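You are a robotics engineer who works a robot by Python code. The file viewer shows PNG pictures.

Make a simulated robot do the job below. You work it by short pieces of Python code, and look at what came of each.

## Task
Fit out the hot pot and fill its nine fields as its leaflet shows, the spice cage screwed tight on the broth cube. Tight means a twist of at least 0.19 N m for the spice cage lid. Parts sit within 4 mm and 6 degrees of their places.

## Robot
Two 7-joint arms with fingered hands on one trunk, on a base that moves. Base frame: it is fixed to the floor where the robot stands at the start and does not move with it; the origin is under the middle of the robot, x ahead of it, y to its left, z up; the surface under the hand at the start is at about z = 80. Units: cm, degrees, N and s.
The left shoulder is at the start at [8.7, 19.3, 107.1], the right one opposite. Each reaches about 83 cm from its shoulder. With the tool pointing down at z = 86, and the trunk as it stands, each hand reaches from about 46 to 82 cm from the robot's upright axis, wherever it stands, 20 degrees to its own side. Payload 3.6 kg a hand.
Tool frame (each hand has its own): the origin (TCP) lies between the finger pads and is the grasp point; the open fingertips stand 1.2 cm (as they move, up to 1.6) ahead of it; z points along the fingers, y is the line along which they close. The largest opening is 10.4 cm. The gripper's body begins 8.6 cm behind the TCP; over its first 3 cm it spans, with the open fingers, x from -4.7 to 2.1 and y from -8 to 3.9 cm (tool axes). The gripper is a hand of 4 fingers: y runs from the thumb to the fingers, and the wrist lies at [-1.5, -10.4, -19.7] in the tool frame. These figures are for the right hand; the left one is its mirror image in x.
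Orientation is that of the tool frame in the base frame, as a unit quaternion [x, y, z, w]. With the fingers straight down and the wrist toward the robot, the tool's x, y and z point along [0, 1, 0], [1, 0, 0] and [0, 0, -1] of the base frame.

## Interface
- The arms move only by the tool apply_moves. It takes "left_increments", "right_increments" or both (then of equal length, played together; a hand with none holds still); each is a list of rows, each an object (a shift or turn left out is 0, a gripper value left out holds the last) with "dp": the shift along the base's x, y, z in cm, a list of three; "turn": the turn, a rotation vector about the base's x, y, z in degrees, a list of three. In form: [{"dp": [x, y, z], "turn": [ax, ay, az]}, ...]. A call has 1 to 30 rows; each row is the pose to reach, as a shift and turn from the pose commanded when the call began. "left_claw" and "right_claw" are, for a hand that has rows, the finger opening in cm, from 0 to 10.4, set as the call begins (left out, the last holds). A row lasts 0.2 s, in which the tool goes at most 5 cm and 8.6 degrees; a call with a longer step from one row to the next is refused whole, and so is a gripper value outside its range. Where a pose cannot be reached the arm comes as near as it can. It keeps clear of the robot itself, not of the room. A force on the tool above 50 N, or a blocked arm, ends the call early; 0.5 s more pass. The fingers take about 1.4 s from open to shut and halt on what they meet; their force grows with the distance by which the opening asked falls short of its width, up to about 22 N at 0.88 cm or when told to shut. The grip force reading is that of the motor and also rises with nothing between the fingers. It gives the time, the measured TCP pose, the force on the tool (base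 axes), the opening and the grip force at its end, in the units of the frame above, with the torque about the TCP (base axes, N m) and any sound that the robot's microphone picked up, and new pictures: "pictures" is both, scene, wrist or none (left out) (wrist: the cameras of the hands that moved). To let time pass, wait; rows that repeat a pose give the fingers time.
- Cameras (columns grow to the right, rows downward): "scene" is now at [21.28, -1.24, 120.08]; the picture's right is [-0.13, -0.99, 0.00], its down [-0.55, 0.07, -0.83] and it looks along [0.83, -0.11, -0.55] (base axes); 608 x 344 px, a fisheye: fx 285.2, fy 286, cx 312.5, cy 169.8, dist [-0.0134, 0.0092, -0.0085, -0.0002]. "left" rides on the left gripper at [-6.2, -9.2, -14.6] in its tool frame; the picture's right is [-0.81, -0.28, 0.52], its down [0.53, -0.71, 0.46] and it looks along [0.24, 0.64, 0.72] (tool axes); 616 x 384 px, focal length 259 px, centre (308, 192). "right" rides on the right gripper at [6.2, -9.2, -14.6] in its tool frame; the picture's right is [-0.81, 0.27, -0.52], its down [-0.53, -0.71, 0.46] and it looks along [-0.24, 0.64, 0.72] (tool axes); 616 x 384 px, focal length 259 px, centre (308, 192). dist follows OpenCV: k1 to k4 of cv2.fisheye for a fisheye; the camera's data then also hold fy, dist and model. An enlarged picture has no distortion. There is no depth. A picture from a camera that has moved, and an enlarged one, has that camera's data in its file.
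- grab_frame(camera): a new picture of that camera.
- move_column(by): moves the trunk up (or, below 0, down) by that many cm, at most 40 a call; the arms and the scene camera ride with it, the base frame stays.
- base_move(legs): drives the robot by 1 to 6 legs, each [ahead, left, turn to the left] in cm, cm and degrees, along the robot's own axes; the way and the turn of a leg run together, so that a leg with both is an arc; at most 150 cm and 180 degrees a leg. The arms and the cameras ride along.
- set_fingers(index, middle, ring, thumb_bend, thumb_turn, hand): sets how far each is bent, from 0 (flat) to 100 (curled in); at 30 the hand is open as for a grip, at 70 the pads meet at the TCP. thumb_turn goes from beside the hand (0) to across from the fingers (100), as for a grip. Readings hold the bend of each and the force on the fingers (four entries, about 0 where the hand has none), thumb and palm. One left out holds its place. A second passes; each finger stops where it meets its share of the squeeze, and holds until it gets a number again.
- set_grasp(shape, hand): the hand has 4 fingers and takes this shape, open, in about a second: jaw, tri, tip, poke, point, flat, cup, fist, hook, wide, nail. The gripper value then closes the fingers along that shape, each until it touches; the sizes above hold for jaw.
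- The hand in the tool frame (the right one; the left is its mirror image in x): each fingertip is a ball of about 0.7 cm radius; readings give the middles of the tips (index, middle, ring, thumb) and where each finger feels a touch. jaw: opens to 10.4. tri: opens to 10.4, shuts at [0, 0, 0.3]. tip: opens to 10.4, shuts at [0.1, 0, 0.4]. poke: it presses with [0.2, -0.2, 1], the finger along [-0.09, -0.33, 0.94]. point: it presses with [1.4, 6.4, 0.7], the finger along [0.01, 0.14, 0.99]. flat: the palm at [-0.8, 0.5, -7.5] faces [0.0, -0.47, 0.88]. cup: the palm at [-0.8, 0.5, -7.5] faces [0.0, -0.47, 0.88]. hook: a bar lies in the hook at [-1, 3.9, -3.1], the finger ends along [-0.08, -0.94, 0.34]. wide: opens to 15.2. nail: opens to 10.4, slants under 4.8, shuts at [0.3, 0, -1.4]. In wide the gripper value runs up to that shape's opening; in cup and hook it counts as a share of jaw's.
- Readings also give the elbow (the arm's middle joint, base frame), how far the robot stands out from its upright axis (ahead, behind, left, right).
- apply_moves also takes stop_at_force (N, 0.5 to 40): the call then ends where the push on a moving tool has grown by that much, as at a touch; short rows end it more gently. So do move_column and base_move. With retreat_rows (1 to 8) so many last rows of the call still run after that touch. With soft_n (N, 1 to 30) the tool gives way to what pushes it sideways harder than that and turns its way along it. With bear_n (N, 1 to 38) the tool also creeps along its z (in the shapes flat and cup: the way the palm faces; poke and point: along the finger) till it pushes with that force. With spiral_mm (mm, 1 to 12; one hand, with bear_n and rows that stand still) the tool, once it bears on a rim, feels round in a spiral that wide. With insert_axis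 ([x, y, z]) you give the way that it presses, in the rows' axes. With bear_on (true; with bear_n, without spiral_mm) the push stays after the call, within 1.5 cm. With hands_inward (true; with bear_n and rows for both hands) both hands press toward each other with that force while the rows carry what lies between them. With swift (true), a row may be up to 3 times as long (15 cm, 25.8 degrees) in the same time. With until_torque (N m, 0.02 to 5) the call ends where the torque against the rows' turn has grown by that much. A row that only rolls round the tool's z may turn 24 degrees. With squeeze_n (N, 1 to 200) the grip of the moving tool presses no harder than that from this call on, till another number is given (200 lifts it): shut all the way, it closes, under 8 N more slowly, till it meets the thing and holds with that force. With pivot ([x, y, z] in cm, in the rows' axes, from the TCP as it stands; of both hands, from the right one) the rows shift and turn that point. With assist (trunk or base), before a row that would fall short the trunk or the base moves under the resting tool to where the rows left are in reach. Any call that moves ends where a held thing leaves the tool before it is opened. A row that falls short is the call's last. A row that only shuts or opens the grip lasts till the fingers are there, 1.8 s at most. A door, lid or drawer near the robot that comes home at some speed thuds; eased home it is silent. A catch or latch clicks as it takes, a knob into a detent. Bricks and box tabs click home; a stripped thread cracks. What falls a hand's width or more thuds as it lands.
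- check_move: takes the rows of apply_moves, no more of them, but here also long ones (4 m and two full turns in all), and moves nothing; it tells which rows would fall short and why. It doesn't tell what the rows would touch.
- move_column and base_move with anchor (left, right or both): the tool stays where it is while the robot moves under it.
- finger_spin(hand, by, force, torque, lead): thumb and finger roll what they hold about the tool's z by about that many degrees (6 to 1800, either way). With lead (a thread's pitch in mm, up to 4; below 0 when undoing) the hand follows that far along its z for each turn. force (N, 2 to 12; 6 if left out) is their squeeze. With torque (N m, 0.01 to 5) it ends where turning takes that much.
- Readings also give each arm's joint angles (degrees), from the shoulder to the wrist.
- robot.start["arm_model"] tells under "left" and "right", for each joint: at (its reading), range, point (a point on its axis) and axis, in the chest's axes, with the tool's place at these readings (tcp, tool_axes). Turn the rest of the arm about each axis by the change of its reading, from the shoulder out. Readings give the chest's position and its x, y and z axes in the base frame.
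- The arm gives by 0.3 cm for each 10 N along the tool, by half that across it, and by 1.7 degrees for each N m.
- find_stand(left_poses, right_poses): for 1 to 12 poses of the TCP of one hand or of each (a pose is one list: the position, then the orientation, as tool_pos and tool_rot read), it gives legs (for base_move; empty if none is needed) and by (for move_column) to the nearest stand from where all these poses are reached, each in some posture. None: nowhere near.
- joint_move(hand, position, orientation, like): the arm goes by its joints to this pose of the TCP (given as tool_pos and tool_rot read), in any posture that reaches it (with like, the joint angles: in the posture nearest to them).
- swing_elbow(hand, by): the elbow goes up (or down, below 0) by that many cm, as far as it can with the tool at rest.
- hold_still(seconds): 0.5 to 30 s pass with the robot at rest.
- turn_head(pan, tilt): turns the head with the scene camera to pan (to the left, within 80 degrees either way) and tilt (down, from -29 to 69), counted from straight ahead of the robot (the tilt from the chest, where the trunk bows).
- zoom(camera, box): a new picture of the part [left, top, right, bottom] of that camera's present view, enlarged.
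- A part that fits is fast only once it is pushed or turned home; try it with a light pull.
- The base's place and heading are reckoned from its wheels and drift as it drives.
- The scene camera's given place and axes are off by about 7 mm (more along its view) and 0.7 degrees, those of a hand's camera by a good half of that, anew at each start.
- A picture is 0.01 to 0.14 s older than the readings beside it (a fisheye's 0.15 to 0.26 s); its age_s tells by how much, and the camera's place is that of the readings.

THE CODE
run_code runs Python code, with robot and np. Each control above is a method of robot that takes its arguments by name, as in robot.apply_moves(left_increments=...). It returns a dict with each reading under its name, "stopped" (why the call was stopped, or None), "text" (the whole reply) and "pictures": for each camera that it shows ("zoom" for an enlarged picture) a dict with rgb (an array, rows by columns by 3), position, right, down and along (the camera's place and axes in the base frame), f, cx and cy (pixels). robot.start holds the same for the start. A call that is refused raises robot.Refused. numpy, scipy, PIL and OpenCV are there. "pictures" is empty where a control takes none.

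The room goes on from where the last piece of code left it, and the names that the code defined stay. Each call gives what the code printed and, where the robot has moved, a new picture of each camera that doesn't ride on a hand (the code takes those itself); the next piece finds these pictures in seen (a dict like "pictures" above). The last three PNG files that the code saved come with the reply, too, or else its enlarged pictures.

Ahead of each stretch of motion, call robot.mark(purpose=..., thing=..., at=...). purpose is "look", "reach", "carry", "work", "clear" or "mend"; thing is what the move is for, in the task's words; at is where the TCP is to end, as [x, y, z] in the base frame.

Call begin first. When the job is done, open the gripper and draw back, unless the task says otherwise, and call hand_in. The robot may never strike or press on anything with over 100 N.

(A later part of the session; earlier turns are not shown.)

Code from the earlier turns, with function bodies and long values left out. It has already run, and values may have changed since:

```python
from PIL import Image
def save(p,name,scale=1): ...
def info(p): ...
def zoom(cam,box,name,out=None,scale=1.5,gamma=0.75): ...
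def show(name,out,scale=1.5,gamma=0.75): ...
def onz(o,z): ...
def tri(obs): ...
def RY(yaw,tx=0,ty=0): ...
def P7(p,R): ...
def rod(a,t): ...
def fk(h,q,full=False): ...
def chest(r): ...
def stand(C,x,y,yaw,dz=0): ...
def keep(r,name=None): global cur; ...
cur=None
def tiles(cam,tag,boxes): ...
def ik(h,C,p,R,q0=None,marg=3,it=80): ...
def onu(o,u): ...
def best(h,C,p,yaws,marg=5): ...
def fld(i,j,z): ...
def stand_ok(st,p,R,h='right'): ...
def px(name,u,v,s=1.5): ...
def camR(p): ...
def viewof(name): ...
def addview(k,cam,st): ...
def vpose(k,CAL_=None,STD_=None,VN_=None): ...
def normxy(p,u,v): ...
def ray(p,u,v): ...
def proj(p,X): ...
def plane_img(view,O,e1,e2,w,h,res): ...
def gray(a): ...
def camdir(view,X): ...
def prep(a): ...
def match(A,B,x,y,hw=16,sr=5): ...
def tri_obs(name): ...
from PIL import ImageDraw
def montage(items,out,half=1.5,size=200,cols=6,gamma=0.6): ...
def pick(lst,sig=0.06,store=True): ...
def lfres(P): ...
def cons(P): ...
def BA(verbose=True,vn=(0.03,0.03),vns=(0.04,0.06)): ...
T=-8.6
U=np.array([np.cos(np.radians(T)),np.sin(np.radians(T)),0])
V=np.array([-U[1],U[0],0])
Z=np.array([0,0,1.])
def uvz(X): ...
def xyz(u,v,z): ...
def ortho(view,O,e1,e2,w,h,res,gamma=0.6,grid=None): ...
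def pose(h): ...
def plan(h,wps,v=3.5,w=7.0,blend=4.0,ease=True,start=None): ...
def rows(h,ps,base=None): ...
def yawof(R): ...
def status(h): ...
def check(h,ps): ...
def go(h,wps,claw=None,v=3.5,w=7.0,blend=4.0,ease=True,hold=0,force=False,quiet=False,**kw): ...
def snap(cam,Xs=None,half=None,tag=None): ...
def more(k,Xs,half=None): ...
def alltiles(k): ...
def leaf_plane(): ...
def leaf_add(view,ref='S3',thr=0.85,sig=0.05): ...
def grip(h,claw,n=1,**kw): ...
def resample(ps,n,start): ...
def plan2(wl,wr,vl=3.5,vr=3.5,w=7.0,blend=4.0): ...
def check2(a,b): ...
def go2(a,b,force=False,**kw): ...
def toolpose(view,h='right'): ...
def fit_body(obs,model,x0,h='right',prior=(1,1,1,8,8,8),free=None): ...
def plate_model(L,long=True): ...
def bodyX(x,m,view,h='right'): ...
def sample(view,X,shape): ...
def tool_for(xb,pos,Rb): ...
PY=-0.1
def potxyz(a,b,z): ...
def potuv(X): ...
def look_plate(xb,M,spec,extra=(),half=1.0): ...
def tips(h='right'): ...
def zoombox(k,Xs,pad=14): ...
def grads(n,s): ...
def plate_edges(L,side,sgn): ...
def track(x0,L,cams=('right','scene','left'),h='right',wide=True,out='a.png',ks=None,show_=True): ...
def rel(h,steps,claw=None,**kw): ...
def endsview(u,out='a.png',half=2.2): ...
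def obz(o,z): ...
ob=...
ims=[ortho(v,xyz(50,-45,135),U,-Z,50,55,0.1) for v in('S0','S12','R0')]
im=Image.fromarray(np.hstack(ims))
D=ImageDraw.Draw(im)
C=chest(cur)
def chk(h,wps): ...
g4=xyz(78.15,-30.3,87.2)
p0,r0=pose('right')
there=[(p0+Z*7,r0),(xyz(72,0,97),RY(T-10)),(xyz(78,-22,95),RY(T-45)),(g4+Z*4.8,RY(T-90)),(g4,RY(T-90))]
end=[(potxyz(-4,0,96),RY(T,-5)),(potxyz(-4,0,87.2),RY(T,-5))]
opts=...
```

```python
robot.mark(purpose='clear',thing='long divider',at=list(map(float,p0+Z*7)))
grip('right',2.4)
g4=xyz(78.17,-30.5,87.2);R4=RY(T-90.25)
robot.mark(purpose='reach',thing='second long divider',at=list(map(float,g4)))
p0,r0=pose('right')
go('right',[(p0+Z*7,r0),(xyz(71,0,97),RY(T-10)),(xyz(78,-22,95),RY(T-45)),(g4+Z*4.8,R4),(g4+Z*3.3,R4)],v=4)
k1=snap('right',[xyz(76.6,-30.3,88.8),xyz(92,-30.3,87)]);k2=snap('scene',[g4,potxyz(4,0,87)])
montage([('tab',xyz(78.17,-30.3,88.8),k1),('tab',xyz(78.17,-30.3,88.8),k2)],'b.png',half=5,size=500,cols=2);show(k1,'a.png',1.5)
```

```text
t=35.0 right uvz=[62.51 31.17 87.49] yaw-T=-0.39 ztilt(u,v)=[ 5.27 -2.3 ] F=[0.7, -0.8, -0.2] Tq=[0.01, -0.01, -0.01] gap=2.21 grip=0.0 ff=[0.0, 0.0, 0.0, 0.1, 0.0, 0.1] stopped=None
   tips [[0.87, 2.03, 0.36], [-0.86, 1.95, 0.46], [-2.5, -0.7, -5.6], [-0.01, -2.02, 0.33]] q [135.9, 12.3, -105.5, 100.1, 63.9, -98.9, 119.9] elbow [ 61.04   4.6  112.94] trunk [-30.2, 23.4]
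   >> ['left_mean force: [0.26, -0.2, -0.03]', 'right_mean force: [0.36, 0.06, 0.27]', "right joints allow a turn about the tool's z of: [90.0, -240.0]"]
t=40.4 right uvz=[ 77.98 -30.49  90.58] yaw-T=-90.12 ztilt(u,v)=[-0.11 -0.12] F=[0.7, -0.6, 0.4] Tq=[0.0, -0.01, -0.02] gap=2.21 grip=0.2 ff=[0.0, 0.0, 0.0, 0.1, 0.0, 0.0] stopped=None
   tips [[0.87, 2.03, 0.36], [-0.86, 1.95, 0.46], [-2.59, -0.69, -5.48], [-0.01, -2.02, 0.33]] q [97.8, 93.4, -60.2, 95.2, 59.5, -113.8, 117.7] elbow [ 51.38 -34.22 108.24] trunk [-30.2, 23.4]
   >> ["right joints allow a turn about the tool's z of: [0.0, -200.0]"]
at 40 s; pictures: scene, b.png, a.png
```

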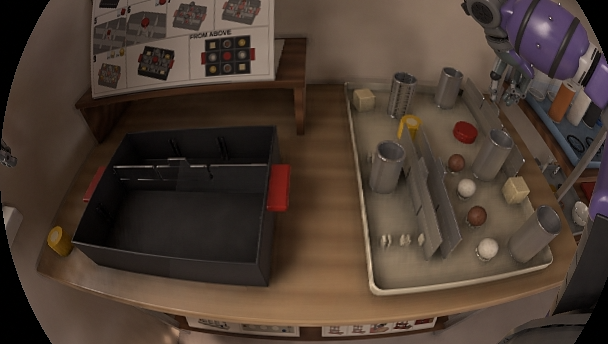

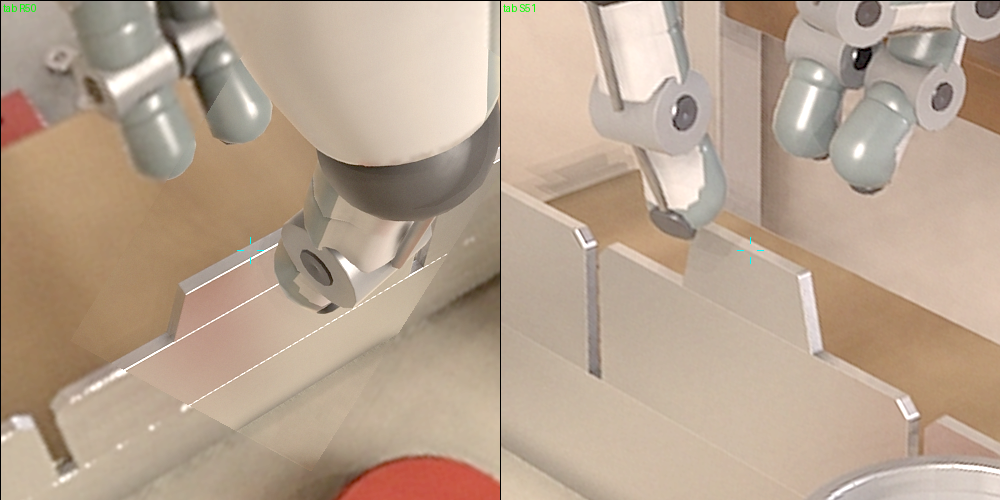

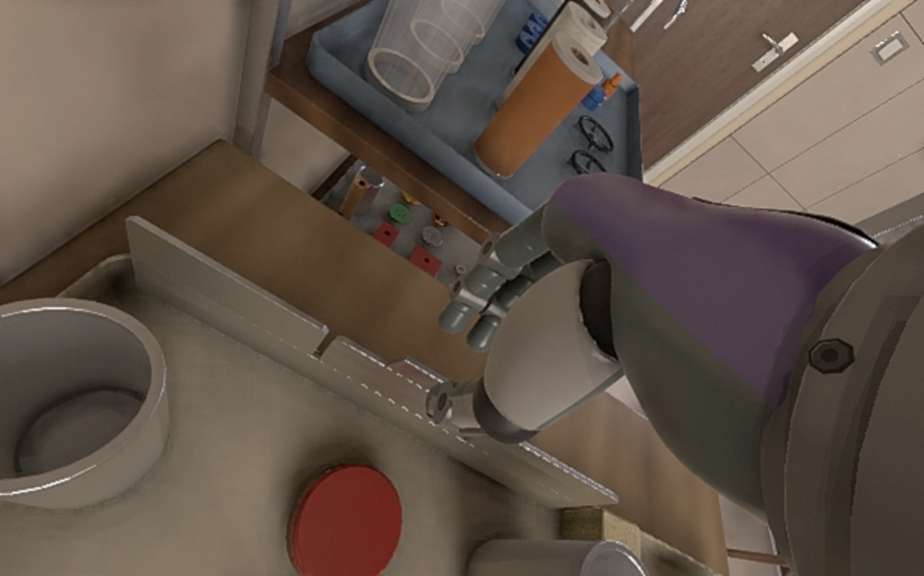

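```python
alltiles(k1);alltiles(k2)
go('right',[(g4,R4)],v=1.8)
grip('right',0,squeeze_n=9)
p0,r0=pose('right')
xg=np.array([0,-0.25,0.1,3,0,0.5])
hov=tool_for(xg,potxyz(-4,0,95.8),RY(T+PY))
back=[(p0+Z*11,r0),(xyz(72,-22,98.5),RY(T-30)),(xyz(65,0,98),RY(T)),(hov[0]+Z*0.7-V*6,hov[1]),hov]
ps=plan('right',back,v=3.4);print(len(ps),check('right',ps))
```

```text
t=41.4 right uvz=[ 78.2  -30.69  87.18] yaw-T=-90.69 ztilt(u,v)=[-0.25  0.33] F=[-0.5, 0.4, -0.6] Tq=[-0.02, 0.02, -0.01] gap=2.21 grip=0.2 ff=[0.0, 0.0, 0.0, 0.0, 0.0, 0.1] stopped=None
   tips [[0.87, 2.03, 0.36], [-0.86, 1.95, 0.46], [-2.59, -0.69, -5.48], [-0.01, -2.02, 0.33]] q [94.6, 93.2, -63.1, 94.6, 60.7, -108.2, 121.3] elbow [ 51.66 -34.5  108.27] trunk [-30.2, 23.4]
   >> ["right joints allow a turn about the tool's z of: [10.0, -210.0]"]
t=42.7 right uvz=[ 78.21 -30.7   87.17] yaw-T=-90.69 ztilt(u,v)=[-0.25  0.33] F=[0.5, -0.2, 0.1] Tq=[0.01, 0.0, 0.0] gap=0.02 grip=9.0 ff=[3.3, 2.4, 0.0, 0.1, 5.5, 0.0] stopped=None
   tips [[0.95, 0.4, 0.38], [-1.01, 0.46, 0.38], [-2.54, -0.69, -5.66], [0.01, -0.91, 0.28]] q [94.6, 93.3, -63.1, 94.6, 60.7, -108.2, 121.3] elbow [ 51.66 -34.5  108.27] trunk [-30.2, 23.4]
   >> ['left_mean force: [-0.01, 0.11, 0.31]', 'right_mean force: [0.26, -0.07, 0.19]', 'right_touch: [[0.89, -0.02, 0.42], [-0.93, -0.06, 0.43], -, [-0.07, -0.32, 0.34]]', "right joints allow a turn about the tool's z of: [10.0, -210.0]"]
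30 (False, 'right hand would fall short: row 26, 27, 28, 29, 30 (row 26: joint 2, 6 at its end (1 is at the shoulder); short by 3.2 cm and 0.0 degrees; another posture of the arm reaches the last pose; with assist the robot looks for a place from which the rows are in reach)\nright fingertips at the last pose, as now bent (base frame): [[59.4, 23.4, 95.5], [59.2, 21.6, 95.5], [57.5, 20.2, 101.5], [57.9, 22.7, 95.5]]')
at 43 s; pictures: scene, 618_zoom.png, 619_zoom.png, 620_zoom.png
```

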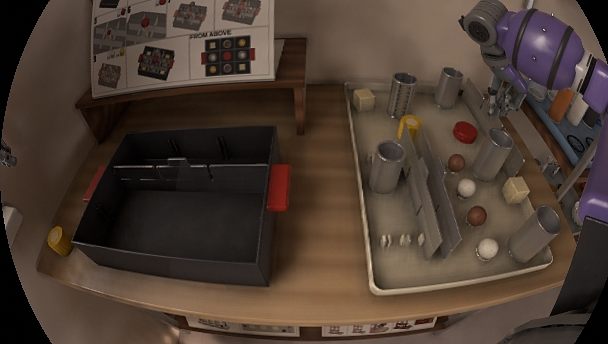

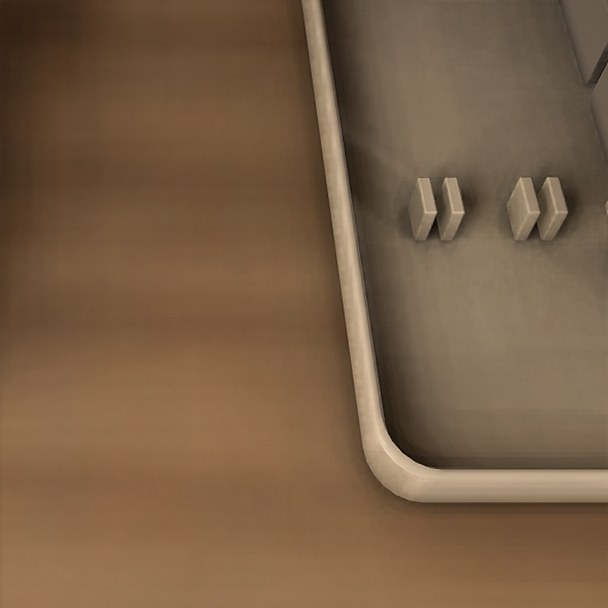

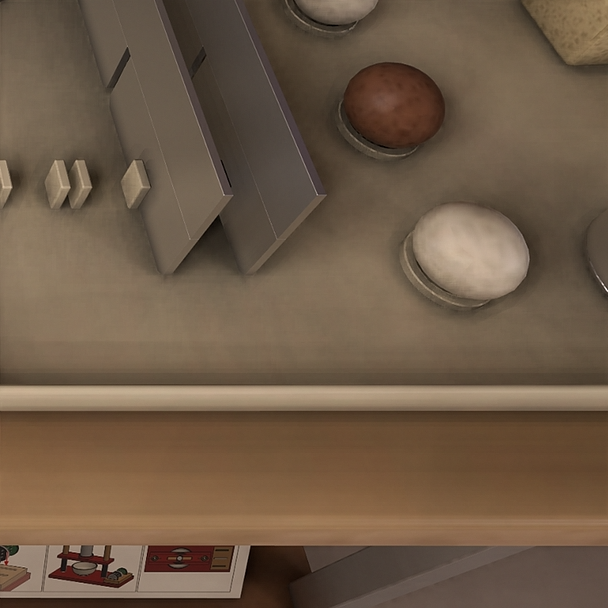

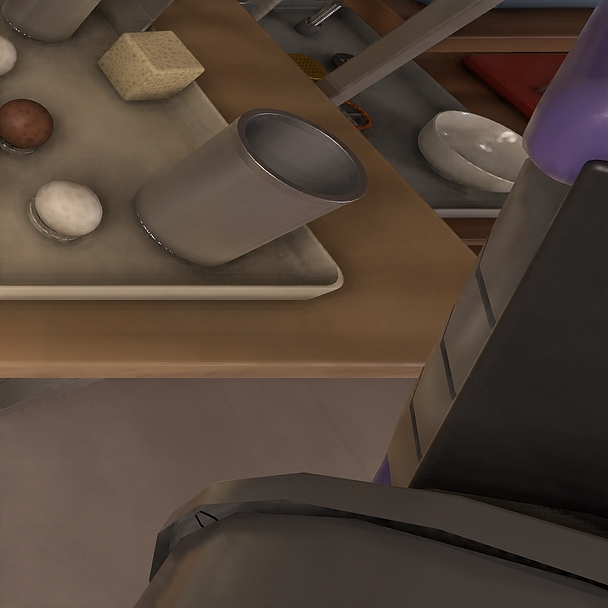

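```python
import itertools
good=[]
for (u2,v2,y2),(u3,v3,z3,y3,t3),(v4,y4) in itertools.product([(72,-22,-30),(74,-22,-10)],[(65,0,98,0,0),(68,0,98,20,-8),(66,-2,98,35,0),(69,0,98,0,-12)],[(-10,0),(-10,20)]):
    back=[(p0+Z*11,r0),(xyz(u2,v2,98.3),RY(T+y2)),(xyz(u3,v3,z3),RY(T+y3,t3)),(hov[0]+Z*0.5+V*v4+U*3,RY(T+y4,-6)),hov]
    ps=plan('right',back,v=4,w=8)
    if len(ps)>30: ps=resample(ps,30,(p0,r0))
    ok,t=check('right',ps);print((u2,v2,y2),(u3,v3,z3,y3,t3),(v4,y4),len(ps),ok,t[28:140] if not ok else '')
    if ok: good.append(back)
```

```text
(72, -22, -30) (65, 0, 98, 0, 0) (-10, 0) 26 False  row 22, 23, 24, 25, 26 (row 22: joint 2, 6 at its end (1 is at the shoulder); short by 1.6 cm and 0.0 degrees; 
(72, -22, -30) (65, 0, 98, 0, 0) (-10, 20) 26 False  row 23, 24, 25, 26 (row 23: joint 2 at its end (1 is at the shoulder); short by 2.0 cm and 2.0 degrees; another
(72, -22, -30) (68, 0, 98, 20, -8) (-10, 0) 27 False  row 19 (row 19: joint 4 at its end (1 is at the shoulder); short by 3.8 cm and 3.0 degrees; another posture of 
(72, -22, -30) (68, 0, 98, 20, -8) (-10, 20) 27 False  row 19, 20 (row 19: joint 4 at its end (1 is at the shoulder); short by 2.9 cm and 0.0 degrees; another posture
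(72, -22, -30) (66, -2, 98, 35, 0) (-10, 0) 29 True 
(72, -22, -30) (66, -2, 98, 35, 0) (-10, 20) 29 True 
(72, -22, -30) (69, 0, 98, 0, -12) (-10, 0) 26 True 
(72, -22, -30) (69, 0, 98, 0, -12) (-10, 20) 26 False  row 17, 18, 23, 24, 25, 26 (row 17: joint 4 at its end (1 is at the shoulder); short by 3.1 cm and 3.0 degrees;
(74, -22, -10) (65, 0, 98, 0, 0) (-10, 0) 29 False  row 25, 26, 27, 28, 29 (row 25: joint 2, 6 at its end (1 is at the shoulder); short by 1.8 cm and 0.0 degrees; 
(74, -22, -10) (65, 0, 98, 0, 0) (-10, 20) 29 False  row 26, 27, 28, 29 (row 26: joint 2 at its end (1 is at the shoulder); short by 2.1 cm and 2.0 degrees; another
(74, -22, -10) (68, 0, 98, 20, -8) (-10, 0) 29 False  row 21 (row 21: joint 4 at its end (1 is at the shoulder); short by 2.9 cm and 2.0 degrees; another posture of 
(74, -22, -10) (68, 0, 98, 20, -8) (-10, 20) 29 False  row 21 (row 21: joint 4 at its end (1 is at the shoulder); short by 1.0 cm and 0.0 degrees; another posture of 
(74, -22, -10) (66, -2, 98, 35, 0) (-10, 0) 29 True 
(74, -22, -10) (66, -2, 98, 35, 0) (-10, 20) 29 True 
(74, -22, -10) (69, 0, 98, 0, -12) (-10, 0) 29 True 
(74, -22, -10) (69, 0, 98, 0, -12) (-10, 20) 29 False  row 20 (row 20: joint 4, 6 at its end (1 is at the shoulder); short by 2.9 cm and 2.0 degrees; another posture
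at 43 s; pictures: scene
```

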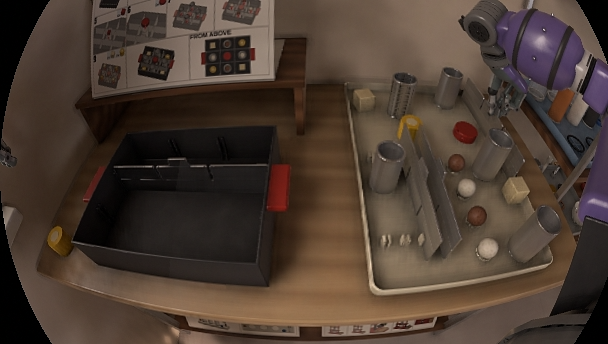

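```python
for i,back in enumerate(good):
    ps=plan('right',back,v=4,w=8);ps=resample(ps,28,(p0,r0))+[(hov[0]-Z*4,hov[1]),(hov[0]-Z*8.8,hov[1])];print(i,check('right',ps)[1][:150].split('\n')[0])
back=good[2]
ps=plan('right',back,v=4,w=8);ps=[(p0+Z*.6,r0)]+ps+[ps[-1]]*2
ok,t=check('right',ps);ok2,t2=check('right',ps[:-2]+[(hov[0]-Z*4,hov[1]),(hov[0]-Z*8.8,hov[1])]);print(len(ps),ok,ok2)
if ok and ok2:
    robot.mark(purpose='carry',thing='second long divider',at=list(map(float,potxyz(-4,0,87.3))))
    keep(robot.apply_moves(right_increments=rows('right',ps)));status('right')
    xb=track(xg,29.7)
```

```text
0 every row is in reach
1 every row is in reach
2 every row is in reach
3 every row is in reach
4 every row is in reach
5 right hand would fall short: row 19 (row 19: joint 4, 6 at its end (1 is at the shoulder); short by 1.0 cm and 0.0 degrees; another posture of the arm
29 True True
t=49.4 right uvz=[54.84 31.07 95.77] yaw-T=0.81 ztilt(u,v)=[3.16 0.18] F=[0.1, -0.2, -2.1] Tq=[-0.02, -0.02, -0.01] gap=0.02 grip=8.7 ff=[4.2, 3.6, 0.1, 0.0, 7.7, 0.1] stopped=None
   tips [[0.92, 0.26, 0.45], [-0.86, 0.54, 0.36], [-2.49, -0.39, -6.47], [-0.08, -0.87, 0.14]] q [147.5, 9.1, -98.7, 107.0, 78.9, -103.5, 126.0] elbow [ 58.62   5.06 119.61] trunk [-30.2, 23.4]
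   >> ['left_mean force: [0.1, 0.1, 0.01]', 'right_mean force: [-0.03, 0.16, -1.72]', 'right_touch: [[0.9, -0.06, 0.34], [-0.91, 0.13, 0.4], -, [-0.04, -0.34, 0.35]]', "right joints allow a turn about the tool's z of: [80.0, -260.0]"]
t 49.4 x [ 0.05 -0.18  0.08  5.93  2.08 -5.67] scores [-297, -297, -297, -297, -297, -297] | bottoms [-5.78 15.13 89.66] [ -2.37 -14.36  88.52] top [-3.74  0.17 95.68]
at 49 s; pictures: scene, a.png
```

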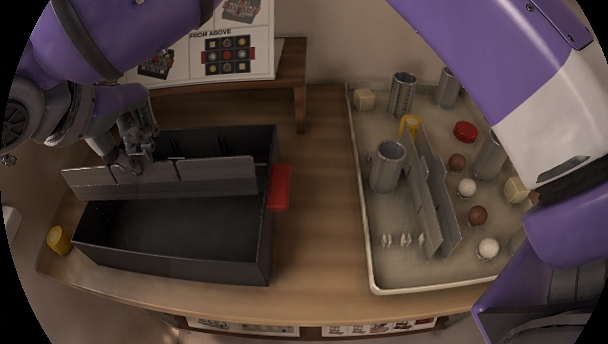

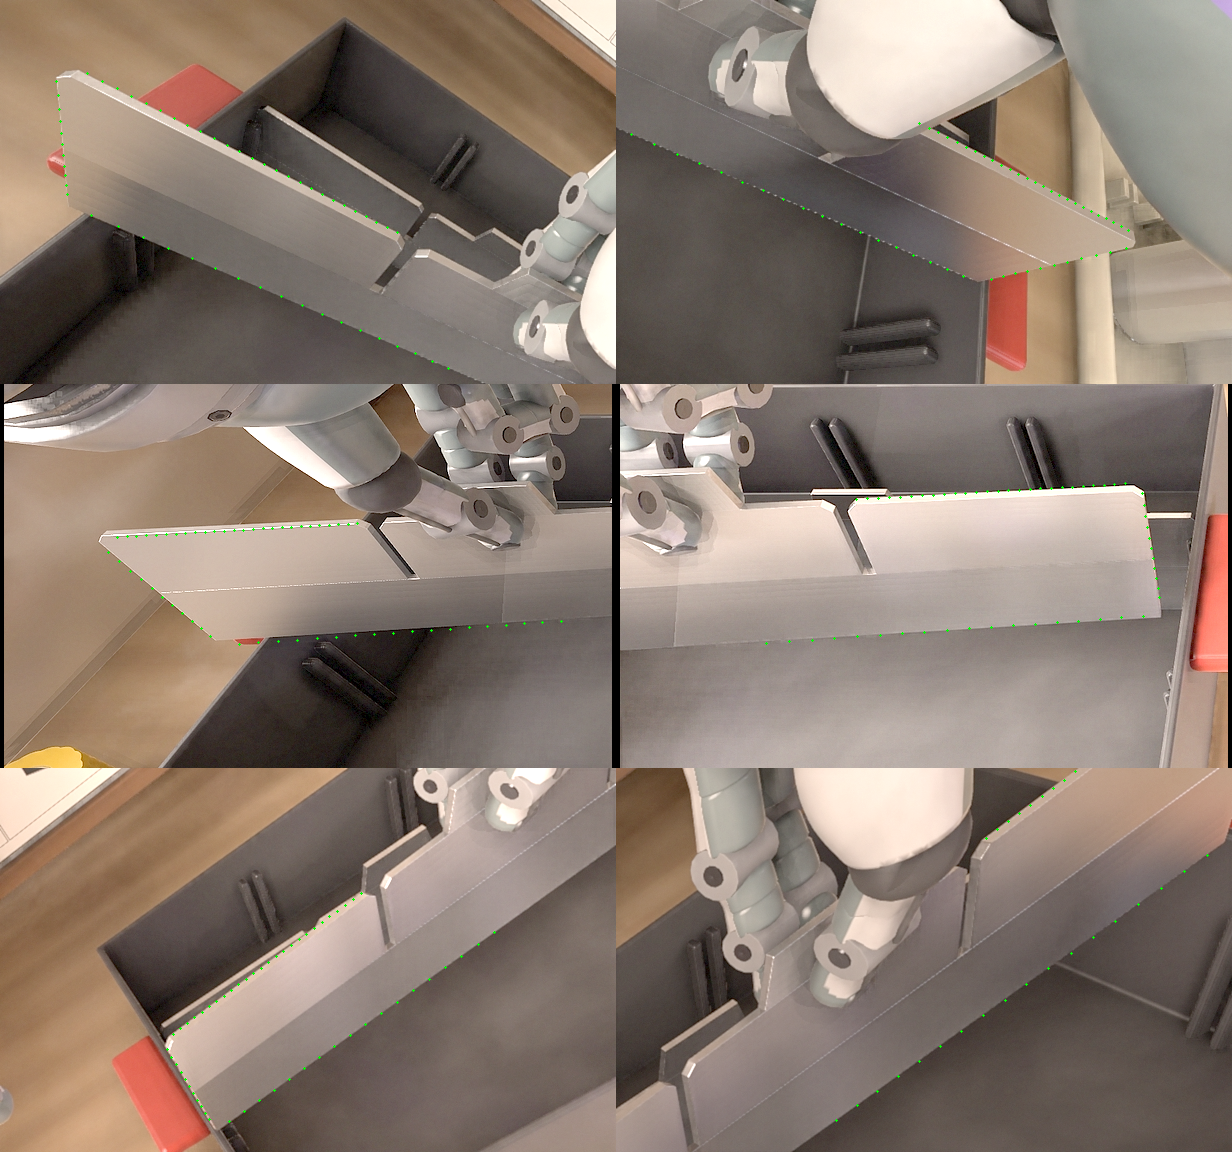

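```python
go('right',[tool_for(xb,potxyz(-4,0,95.3),RY(T+PY))],v=1.0,w=1.5,hold=4)
x1=track(xb,29.7,cams=('right','left'),wide=True)
x2=track(x1,29.7,cams=('scene',),wide=False,out='b.png')
```

```text
t=51.7 right uvz=[54.51 30.97 95.47] yaw-T=-5.57 ztilt(u,v)=[ 5.72 -1.96] F=[-0.2, 0.2, -1.3] Tq=[-0.02, -0.04, 0.0] gap=0.02 grip=8.4 ff=[4.3, 3.6, 0.1, 0.1, 7.9, 0.1] stopped=None
   tips [[0.91, 0.37, 0.42], [-0.77, 0.41, 0.4], [-2.49, -0.39, -6.47], [0.0, -0.85, 0.27]] q [147.4, 4.7, -99.8, 103.7, 81.0, -108.4, 131.5] elbow [ 57.54   6.9  119.38] trunk [-30.2, 23.4]
   >> ['left_mean force: [-0.28, -0.23, 0.09]', 'right_mean force: [-0.35, 0.0, -1.77]', 'right_touch: [[0.91, -0.07, 0.26], [-0.89, 0.1, 0.22], -, [0.09, -0.32, 0.33]]', "right joints allow a turn about the tool's z of: [70.0, -270.0]"]
t 51.7 x [ 0.1  -0.34 -0.07  6.24  2.54 -5.33] scores [-226, -226, -226, -215, -215, -213] | bottoms [-4.23 15.1  89.13] [ -4.32 -14.59  88.67] top [-4.23  0.15 95.5 ]
t 51.7 x [ 0.07 -0.21 -0.02  5.96  2.47 -5.45] scores [-129] | bottoms [-4.1  15.05 89.07] [ -4.13 -14.65  88.66] top [-4.1   0.11 95.47]
at 52 s; pictures: scene, a.png, b.png
```

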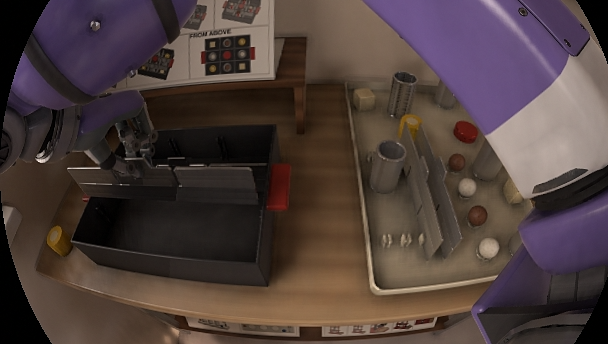

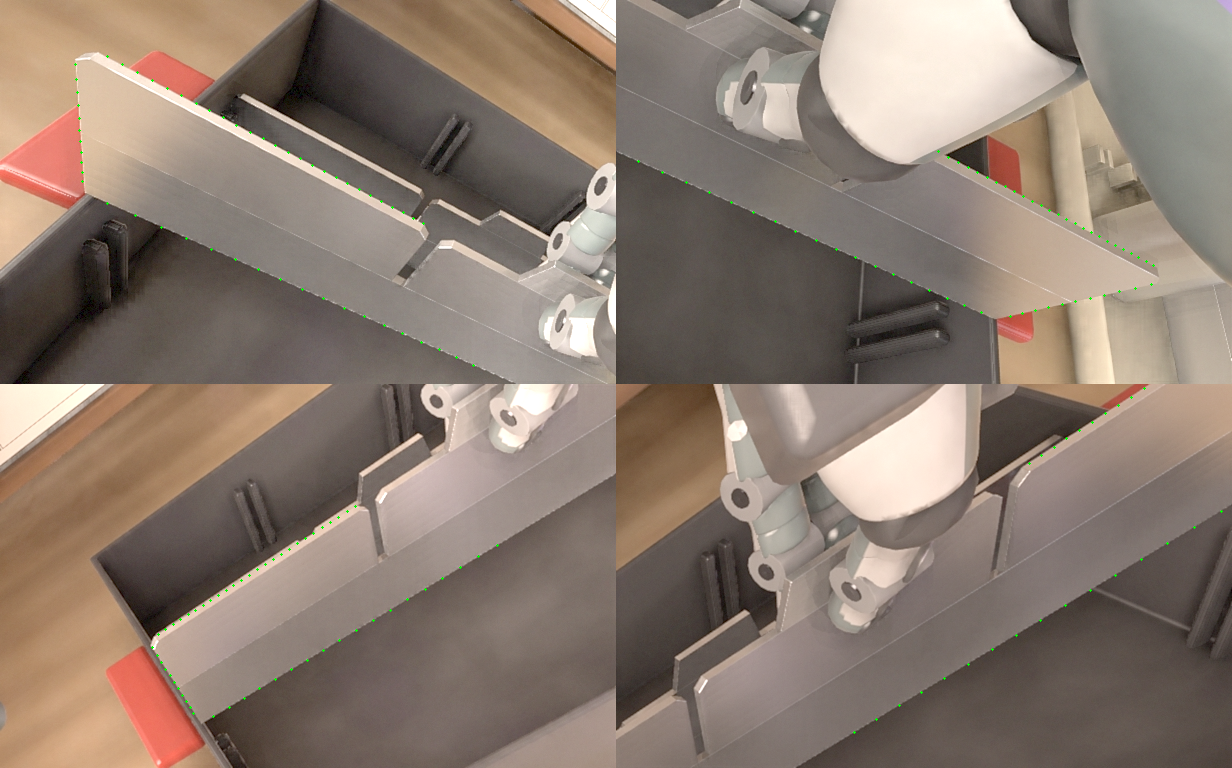

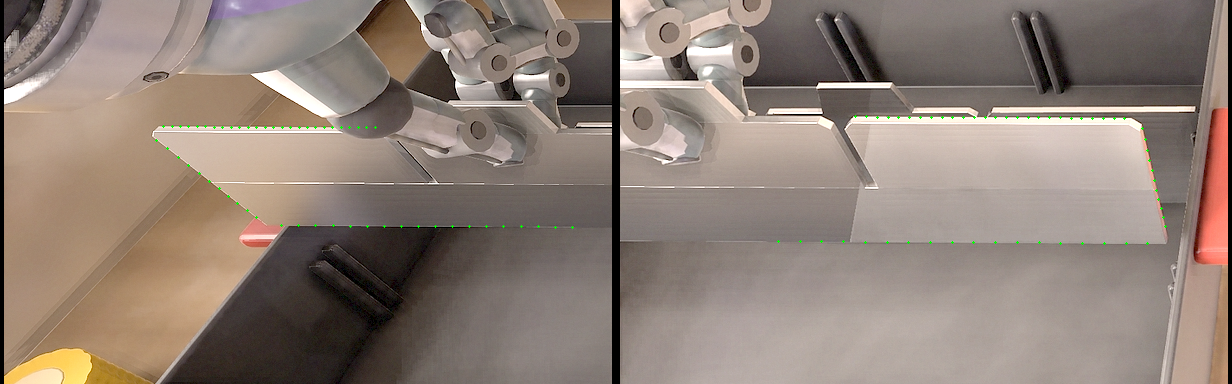

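```python
rel('right',[(.14,-.12,-.1,0,-.7)]+[(.14,-.12,-.1-.27*i,0,-.7) for i in range(1,15)],stop_at_force=2)
endsview(-4)
```

```text
t=55.1 right uvz=[54.67 30.7  92.43] yaw-T=-5.84 ztilt(u,v)=[ 5.57 -2.95] F=[-0.1, 0.8, -0.9] Tq=[0.01, 0.01, 0.01] gap=0.02 grip=9.0 ff=[4.3, 3.5, 0.1, 0.1, 7.7, 0.0] stopped=stopped in row 14 (right hand): the force on the tool changed by as much as was asked; the commanded pose now lies on the row's line, as far along as the tool got
   tips [[0.91, 0.37, 0.42], [-0.78, 0.48, 0.27], [-2.49, -0.39, -6.47], [0.0, -0.85, 0.27]] q [147.7, 3.2, -105.7, 104.2, 81.5, -103.5, 134.2] elbow [ 57.1    8.11 119.03] trunk [-30.3, 23.3]
   >> ['right_touch: [[0.92, -0.07, 0.36], [-0.9, 0.05, 0.32], -, [-0.01, -0.35, 0.34]]', "right joints allow a turn about the tool's z of: [80.0, -270.0]", "stopped in row 14 (right hand): the force on the tool changed by as much as was asked; the commanded pose now lies on the row's line, as far along as the tool got"]
at 55 s; pictures: scene, a.png
```

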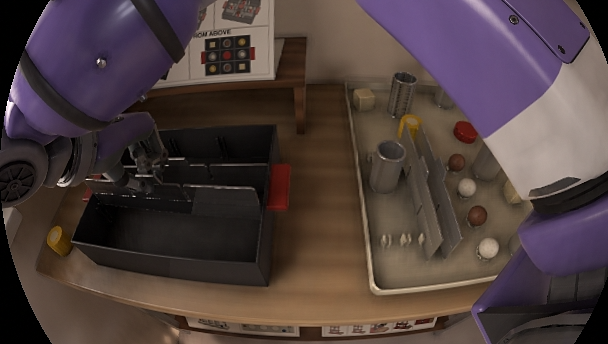

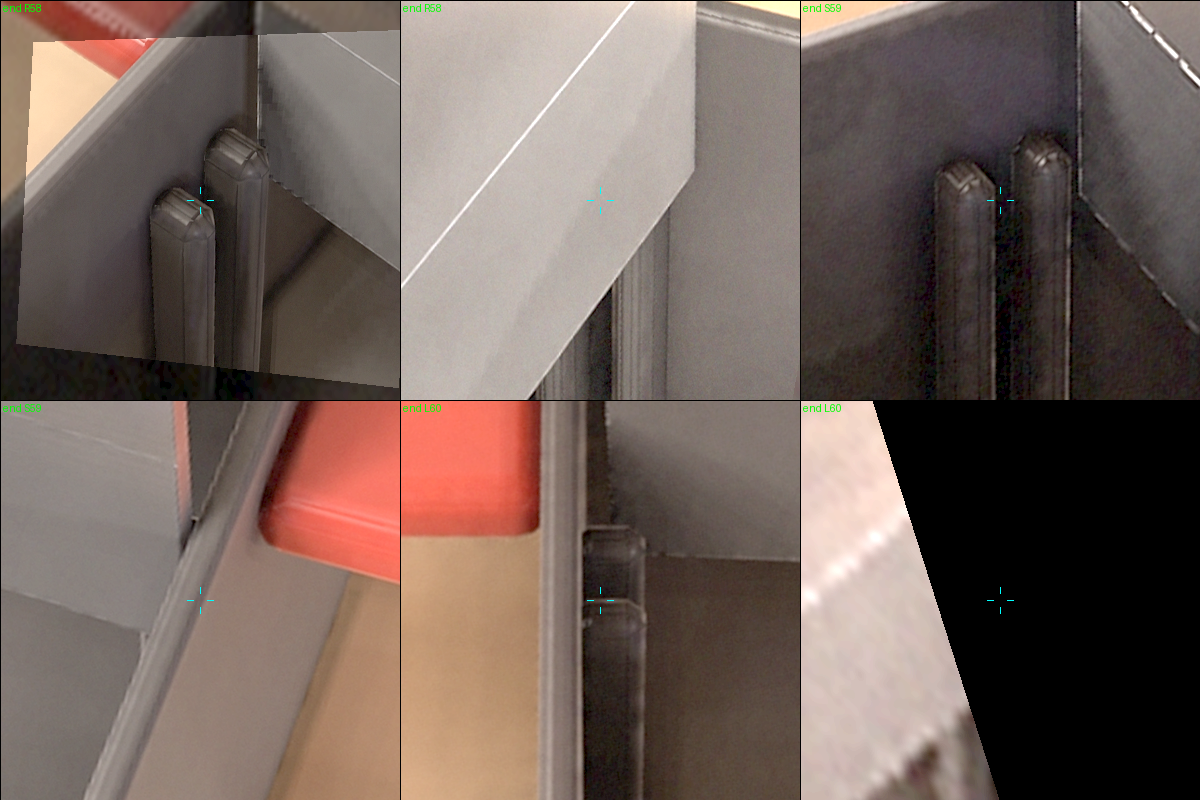

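```python
robot.mark(purpose='mend',thing='second long divider',at=list(map(float,potxyz(-4,0,87.3))))
x0=track(x2+[0,0,0,0,0,4],29.7,cams=('right','scene'),show_=False)
rel('right',[(0,0.03,.4),(0,0.06,.8),(0,0.06,1.1),(0,0.06,1.1),(0,0.06,1.1),(0,0.06,1.1)])
x1=track(x0,29.7,cams=('right','left'),wide=True)
x2=track(x1,29.7,cams=('scene',),wide=False,out='b.png')
```

```text
t 55.1 x [ 0.26 -0.21  0.14  5.9   0.79 -2.27] scores [-233, -233, -232, -232, -232, -208] | bottoms [-2.97 14.65 85.23] [ -4.88 -14.98  86.1 ] top [-3.9   0.03 92.26]
t=56.3 right uvz=[54.72 30.99 93.49] yaw-T=-5.84 ztilt(u,v)=[ 5.57 -2.95] F=[-0.1, -0.3, -1.6] Tq=[0.01, 0.01, 0.01] gap=0.02 grip=9.0 ff=[4.2, 3.5, 0.0, 0.0, 7.6, 0.0] stopped=None
   tips [[0.91, 0.37, 0.42], [-0.78, 0.48, 0.27], [-2.49, -0.39, -6.47], [0.0, -0.85, 0.27]] q [148.6, 3.6, -104.7, 103.7, 82.2, -104.2, 133.0] elbow [ 56.96   7.66 119.46] trunk [-30.3, 23.3]
   >> ['left_mean force: [0.4, 0.18, -0.16]', 'right_mean force: [0.02, -0.09, -1.85]', 'right_touch: [[0.95, -0.18, 0.37], [-0.89, 0.02, 0.3], -, [-0.03, -0.34, 0.3]]', "right joints allow a turn about the tool's z of: [80.0, -270.0]"]
t 56.3 x [ 0.14 -0.16  0.14  6.06  0.49 -2.71] scores [-243, -243, -243, -242, -242, -229] | bottoms [-3.03 14.79 86.22] [ -4.71 -14.85  87.25] top [-3.82  0.2  93.33]
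t 56.3 x [ 0.   -0.03  0.2   5.85  1.2  -3.34] scores [-119] | bottoms [-3.04 14.72 86.35] [ -4.38 -14.94  87.03] top [-3.7   0.04 93.29]
at 56 s; pictures: scene, a.png, b.png
```

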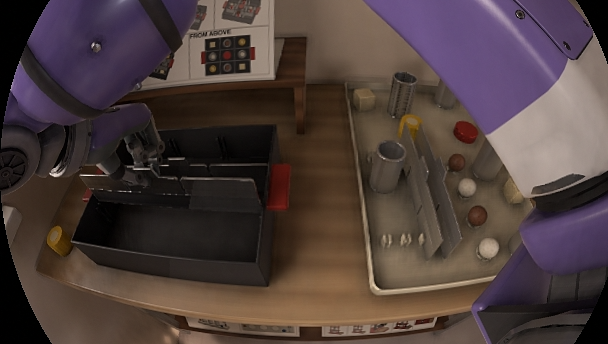

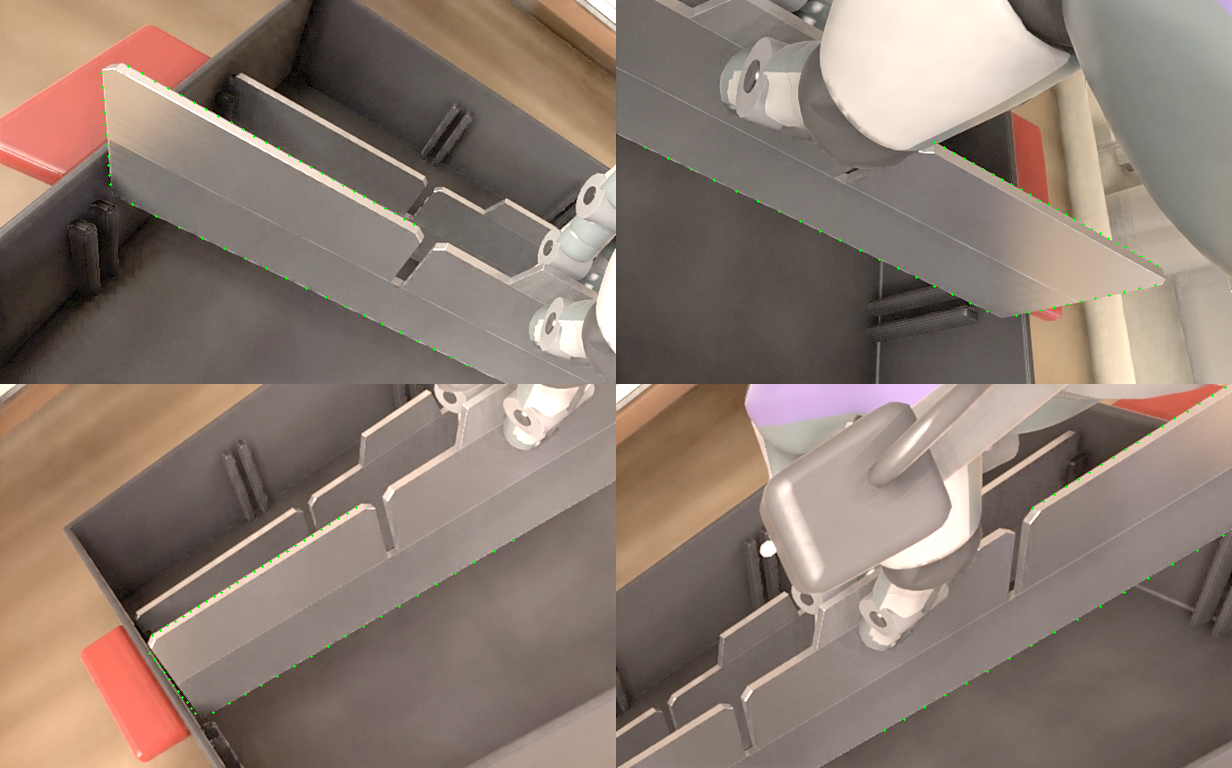

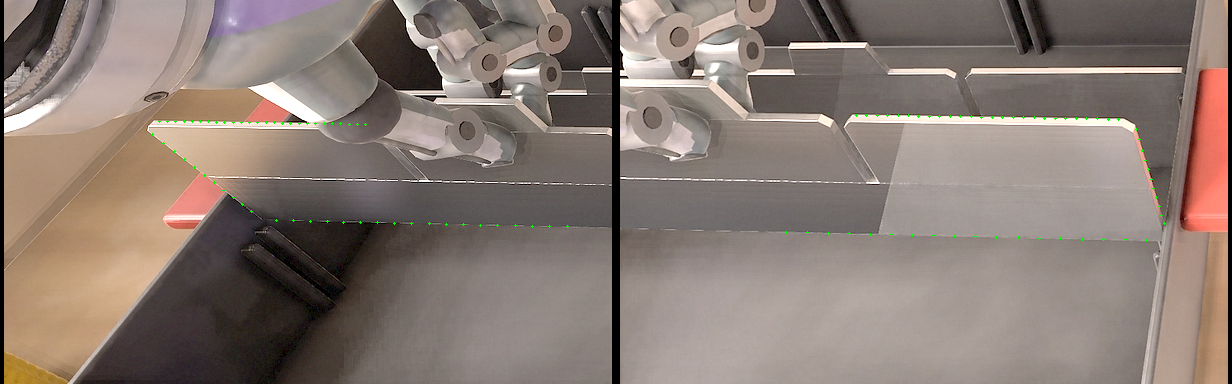

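```python
rel('right',[(0,-.06,.05,0,.8),(0,-.12,.05,.4,1.6),(-.1,-.12,0,1.4,1.6),(-.17,-.12,0,2.4,1.6),(-.2,-.12,-.05,2.9,1.6)]+[(-.2,-.12,-.05,2.9,1.6)]*3)
x1=track(x1,29.7,cams=('right','left'),wide=True)
x2=track(x1,29.7,cams=('scene',),wide=False,out='b.png')
```

```text
t=58.0 right uvz=[54.5  30.65 93.31] yaw-T=-2.97 ztilt(u,v)=[ 5.97 -1.25] F=[0.3, 0.0, -1.8] Tq=[0.03, 0.0, -0.01] gap=0.02 grip=9.3 ff=[4.1, 3.5, 0.1, 0.1, 7.6, 0.1] stopped=None
   tips [[0.91, 0.37, 0.42], [-0.78, 0.48, 0.27], [-2.49, -0.39, -6.47], [0.0, -0.85, 0.27]] q [148.7, 5.0, -104.4, 106.9, 80.2, -102.7, 133.0] elbow [ 57.41   7.14 119.91] trunk [-30.3, 23.3]
   >> ['left_mean force: [-0.04, 0.26, 0.02]', 'right_mean force: [-0.01, 0.22, -1.49]', 'right_touch: [[0.86, -0.13, 0.32], [-0.89, 0.03, 0.31], -, [-0.08, -0.32, 0.28]]', "right joints allow a turn about the tool's z of: [70.0, -270.0]"]
t 58.0 x [ 0.22 -0.29 -0.06  5.95  0.41 -2.66] scores [-247, -247, -247, -247, -247, -247] | bottoms [-4.11 14.72 86.56] [ -4.27 -14.98  86.91] top [-4.2  -0.06 93.33]
t 58.0 x [ 0.21 -0.16  0.01  5.66  0.63 -3.04] scores [-120] | bottoms [-4.04 14.72 86.55] [ -3.99 -14.98  86.8 ] top [-4.06 -0.08 93.28]
at 58 s; pictures: scene, a.png, b.png
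```

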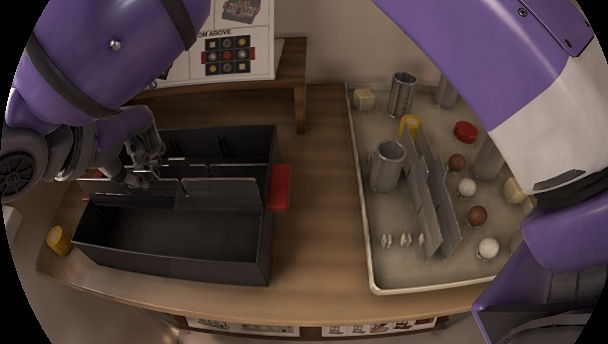

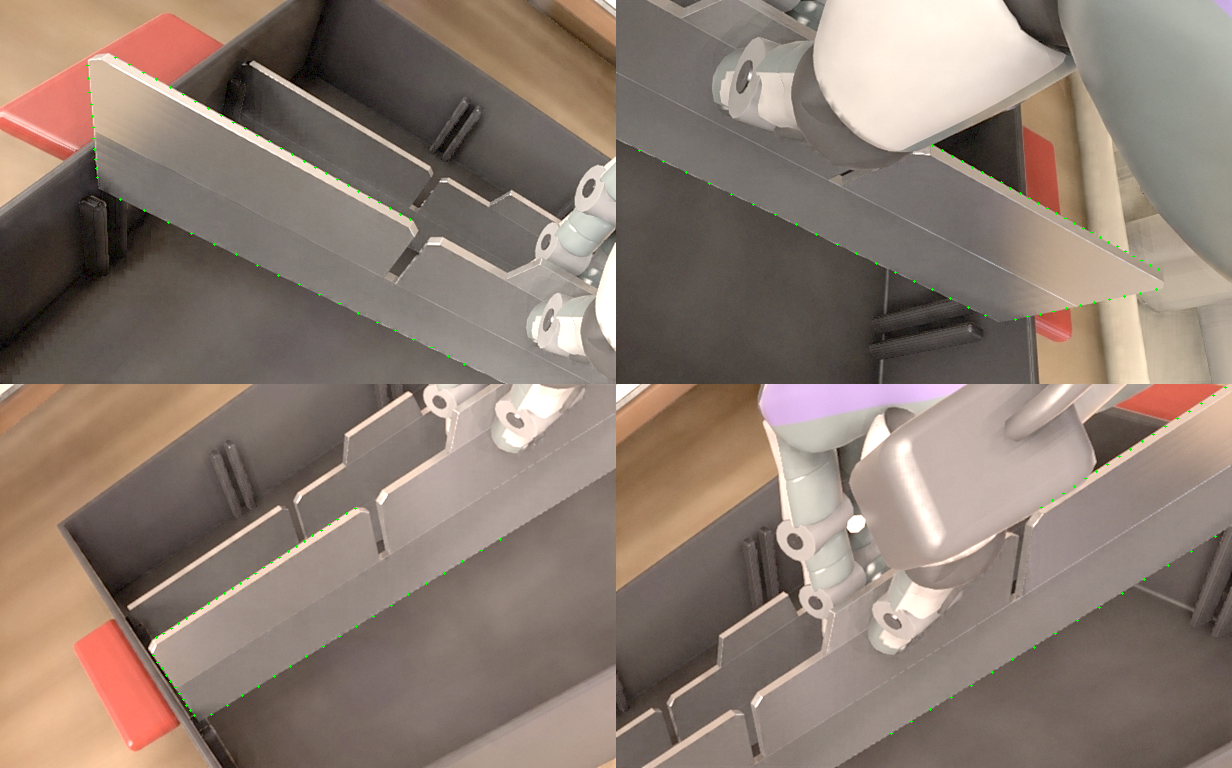

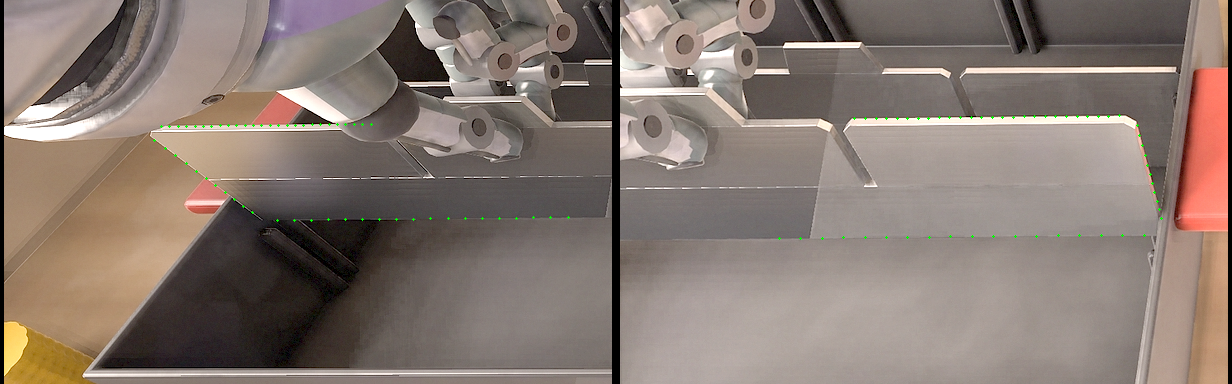

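```python
robot.mark(purpose='carry',thing='second long divider',at=list(map(float,potxyz(-4,0,87.3))))
rel('right',[(.05,.1,-.3*i) for i in range(1,7)],stop_at_force=2.5)
endsview(-4)
```

```text
t=59.6 right uvz=[54.44 30.78 91.62] yaw-T=-2.96 ztilt(u,v)=[ 5.98 -1.41] F=[0.0, 0.1, -1.9] Tq=[0.01, 0.02, -0.01] gap=0.02 grip=9.2 ff=[4.1, 3.2, 0.0, 0.0, 7.4, 0.0] stopped=None
   tips [[0.91, 0.37, 0.42], [-0.87, 0.42, 0.44], [-2.49, -0.39, -6.47], [0.0, -0.85, 0.27]] q [146.8, 4.5, -105.8, 107.2, 78.5, -102.0, 134.4] elbow [ 57.38   7.42 118.65] trunk [-30.3, 23.3]
   >> ['right_touch: [[0.88, -0.07, 0.39], [-0.9, -0.02, 0.32], -, [0.01, -0.31, 0.34]]', "right joints allow a turn about the tool's z of: [70.0, -280.0]"]
at 60 s; pictures: scene, a.png
```

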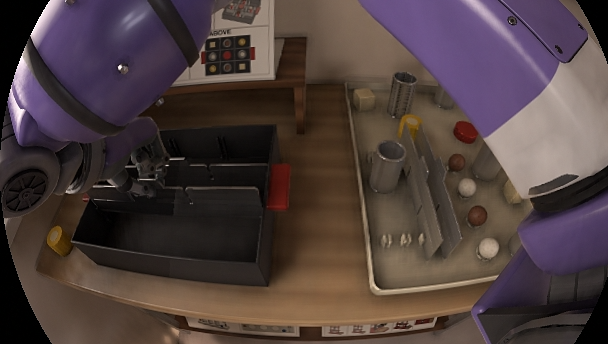

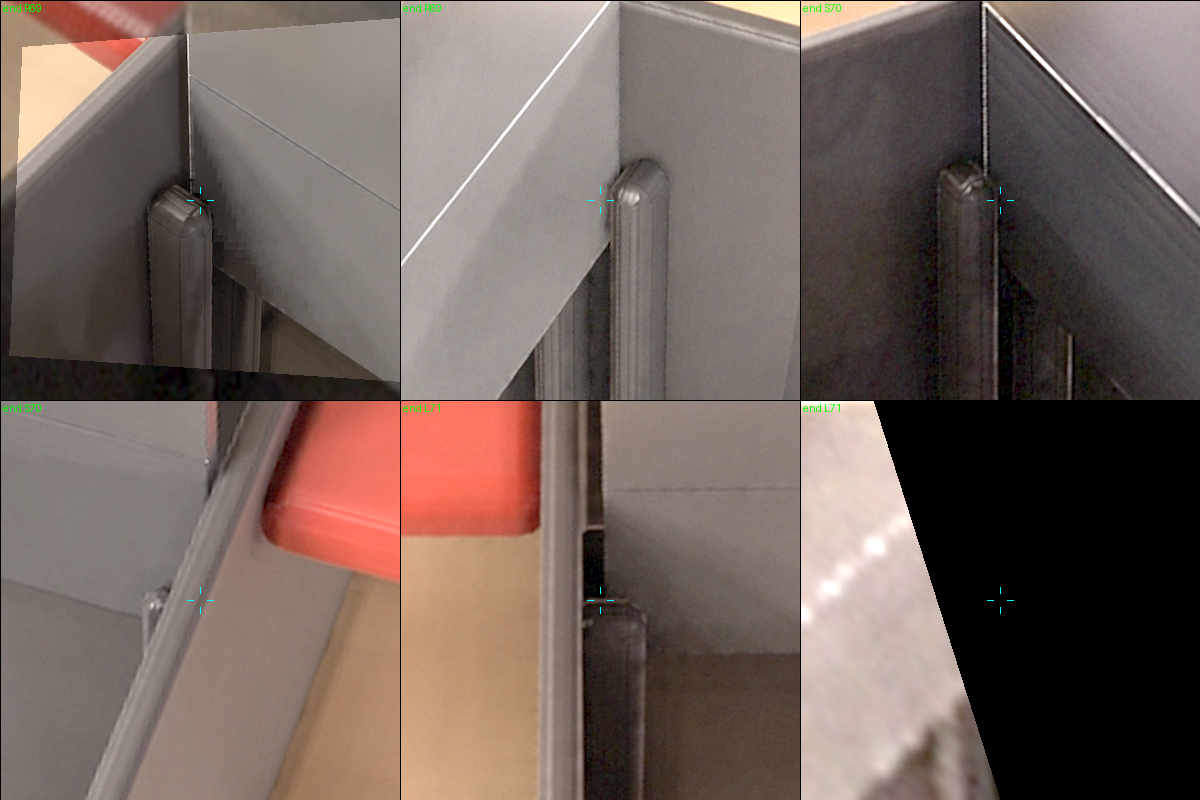

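```python
rel('right',[(0,0.05,-z) for z in (.5,1,1.5,2,2.5,3,3.4,3.7,3.9,4.1,4.3,4.5,4.7,4.9,5.1)],stop_at_force=4)
x2=track(x2,29.7,cams=('scene',),wide=False,show_=False)
# top views on the cups' rim height
ims=[ortho(v,xyz(92,2,89.6),-V,-U,36,48,0.08) for v in('S51','S0','R11')]
Image.fromarray(np.hstack(ims)).save('a.png')
p,R=toolpose('R11')
ims=[ortho(v,p+R.apply([x,7,-12]),R.apply([0,-1,0]),R.apply([0,0,1]),16,15,0.03) for v,x in(('S12',1.7),('R11',1.7))]
Image.fromarray(np.hstack(ims)).save('b.png')
```

```text
t=62.8 right uvz=[54.54 31.01 87.32] yaw-T=-2.97 ztilt(u,v)=[ 5.97 -1.25] F=[0.2, 0.0, -0.8] Tq=[-0.01, 0.04, 0.02] gap=0.02 grip=9.0 ff=[4.5, 3.3, 0.0, 0.0, 7.8, 0.0] stopped=stopped in row 13 (right hand): the force on the tool changed by as much as was asked; the commanded pose now lies on the row's line, as far along as the tool got
   tips [[0.91, 0.37, 0.42], [-0.87, 0.42, 0.44], [-2.49, -0.39, -6.47], [0.0, -0.85, 0.27]] q [142.4, 2.9, -109.9, 107.0, 74.3, -99.7, 137.9] elbow [ 57.56   8.51 116.31] trunk [-30.4, 23.2]
   >> ['right_touch: [[0.88, -0.08, 0.37], [-0.95, -0.01, 0.29], -, [0.03, -0.3, 0.3]]', "right joints allow a turn about the tool's z of: [50.0, -100.0]", "stopped in row 13 (right hand): the force on the tool changed by as much as was asked; the commanded pose now lies on the row's line, as far along as the tool got"]
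t 62.8 x [ 0.29 -0.15  0.08  6.45  0.44 -2.61] scores [-78] | bottoms [-3.97 15.14 80.46] [ -4.14 -14.56  80.78] top [-4.    0.36 87.22]
at 63 s; pictures: scene, a.png, b.png
```

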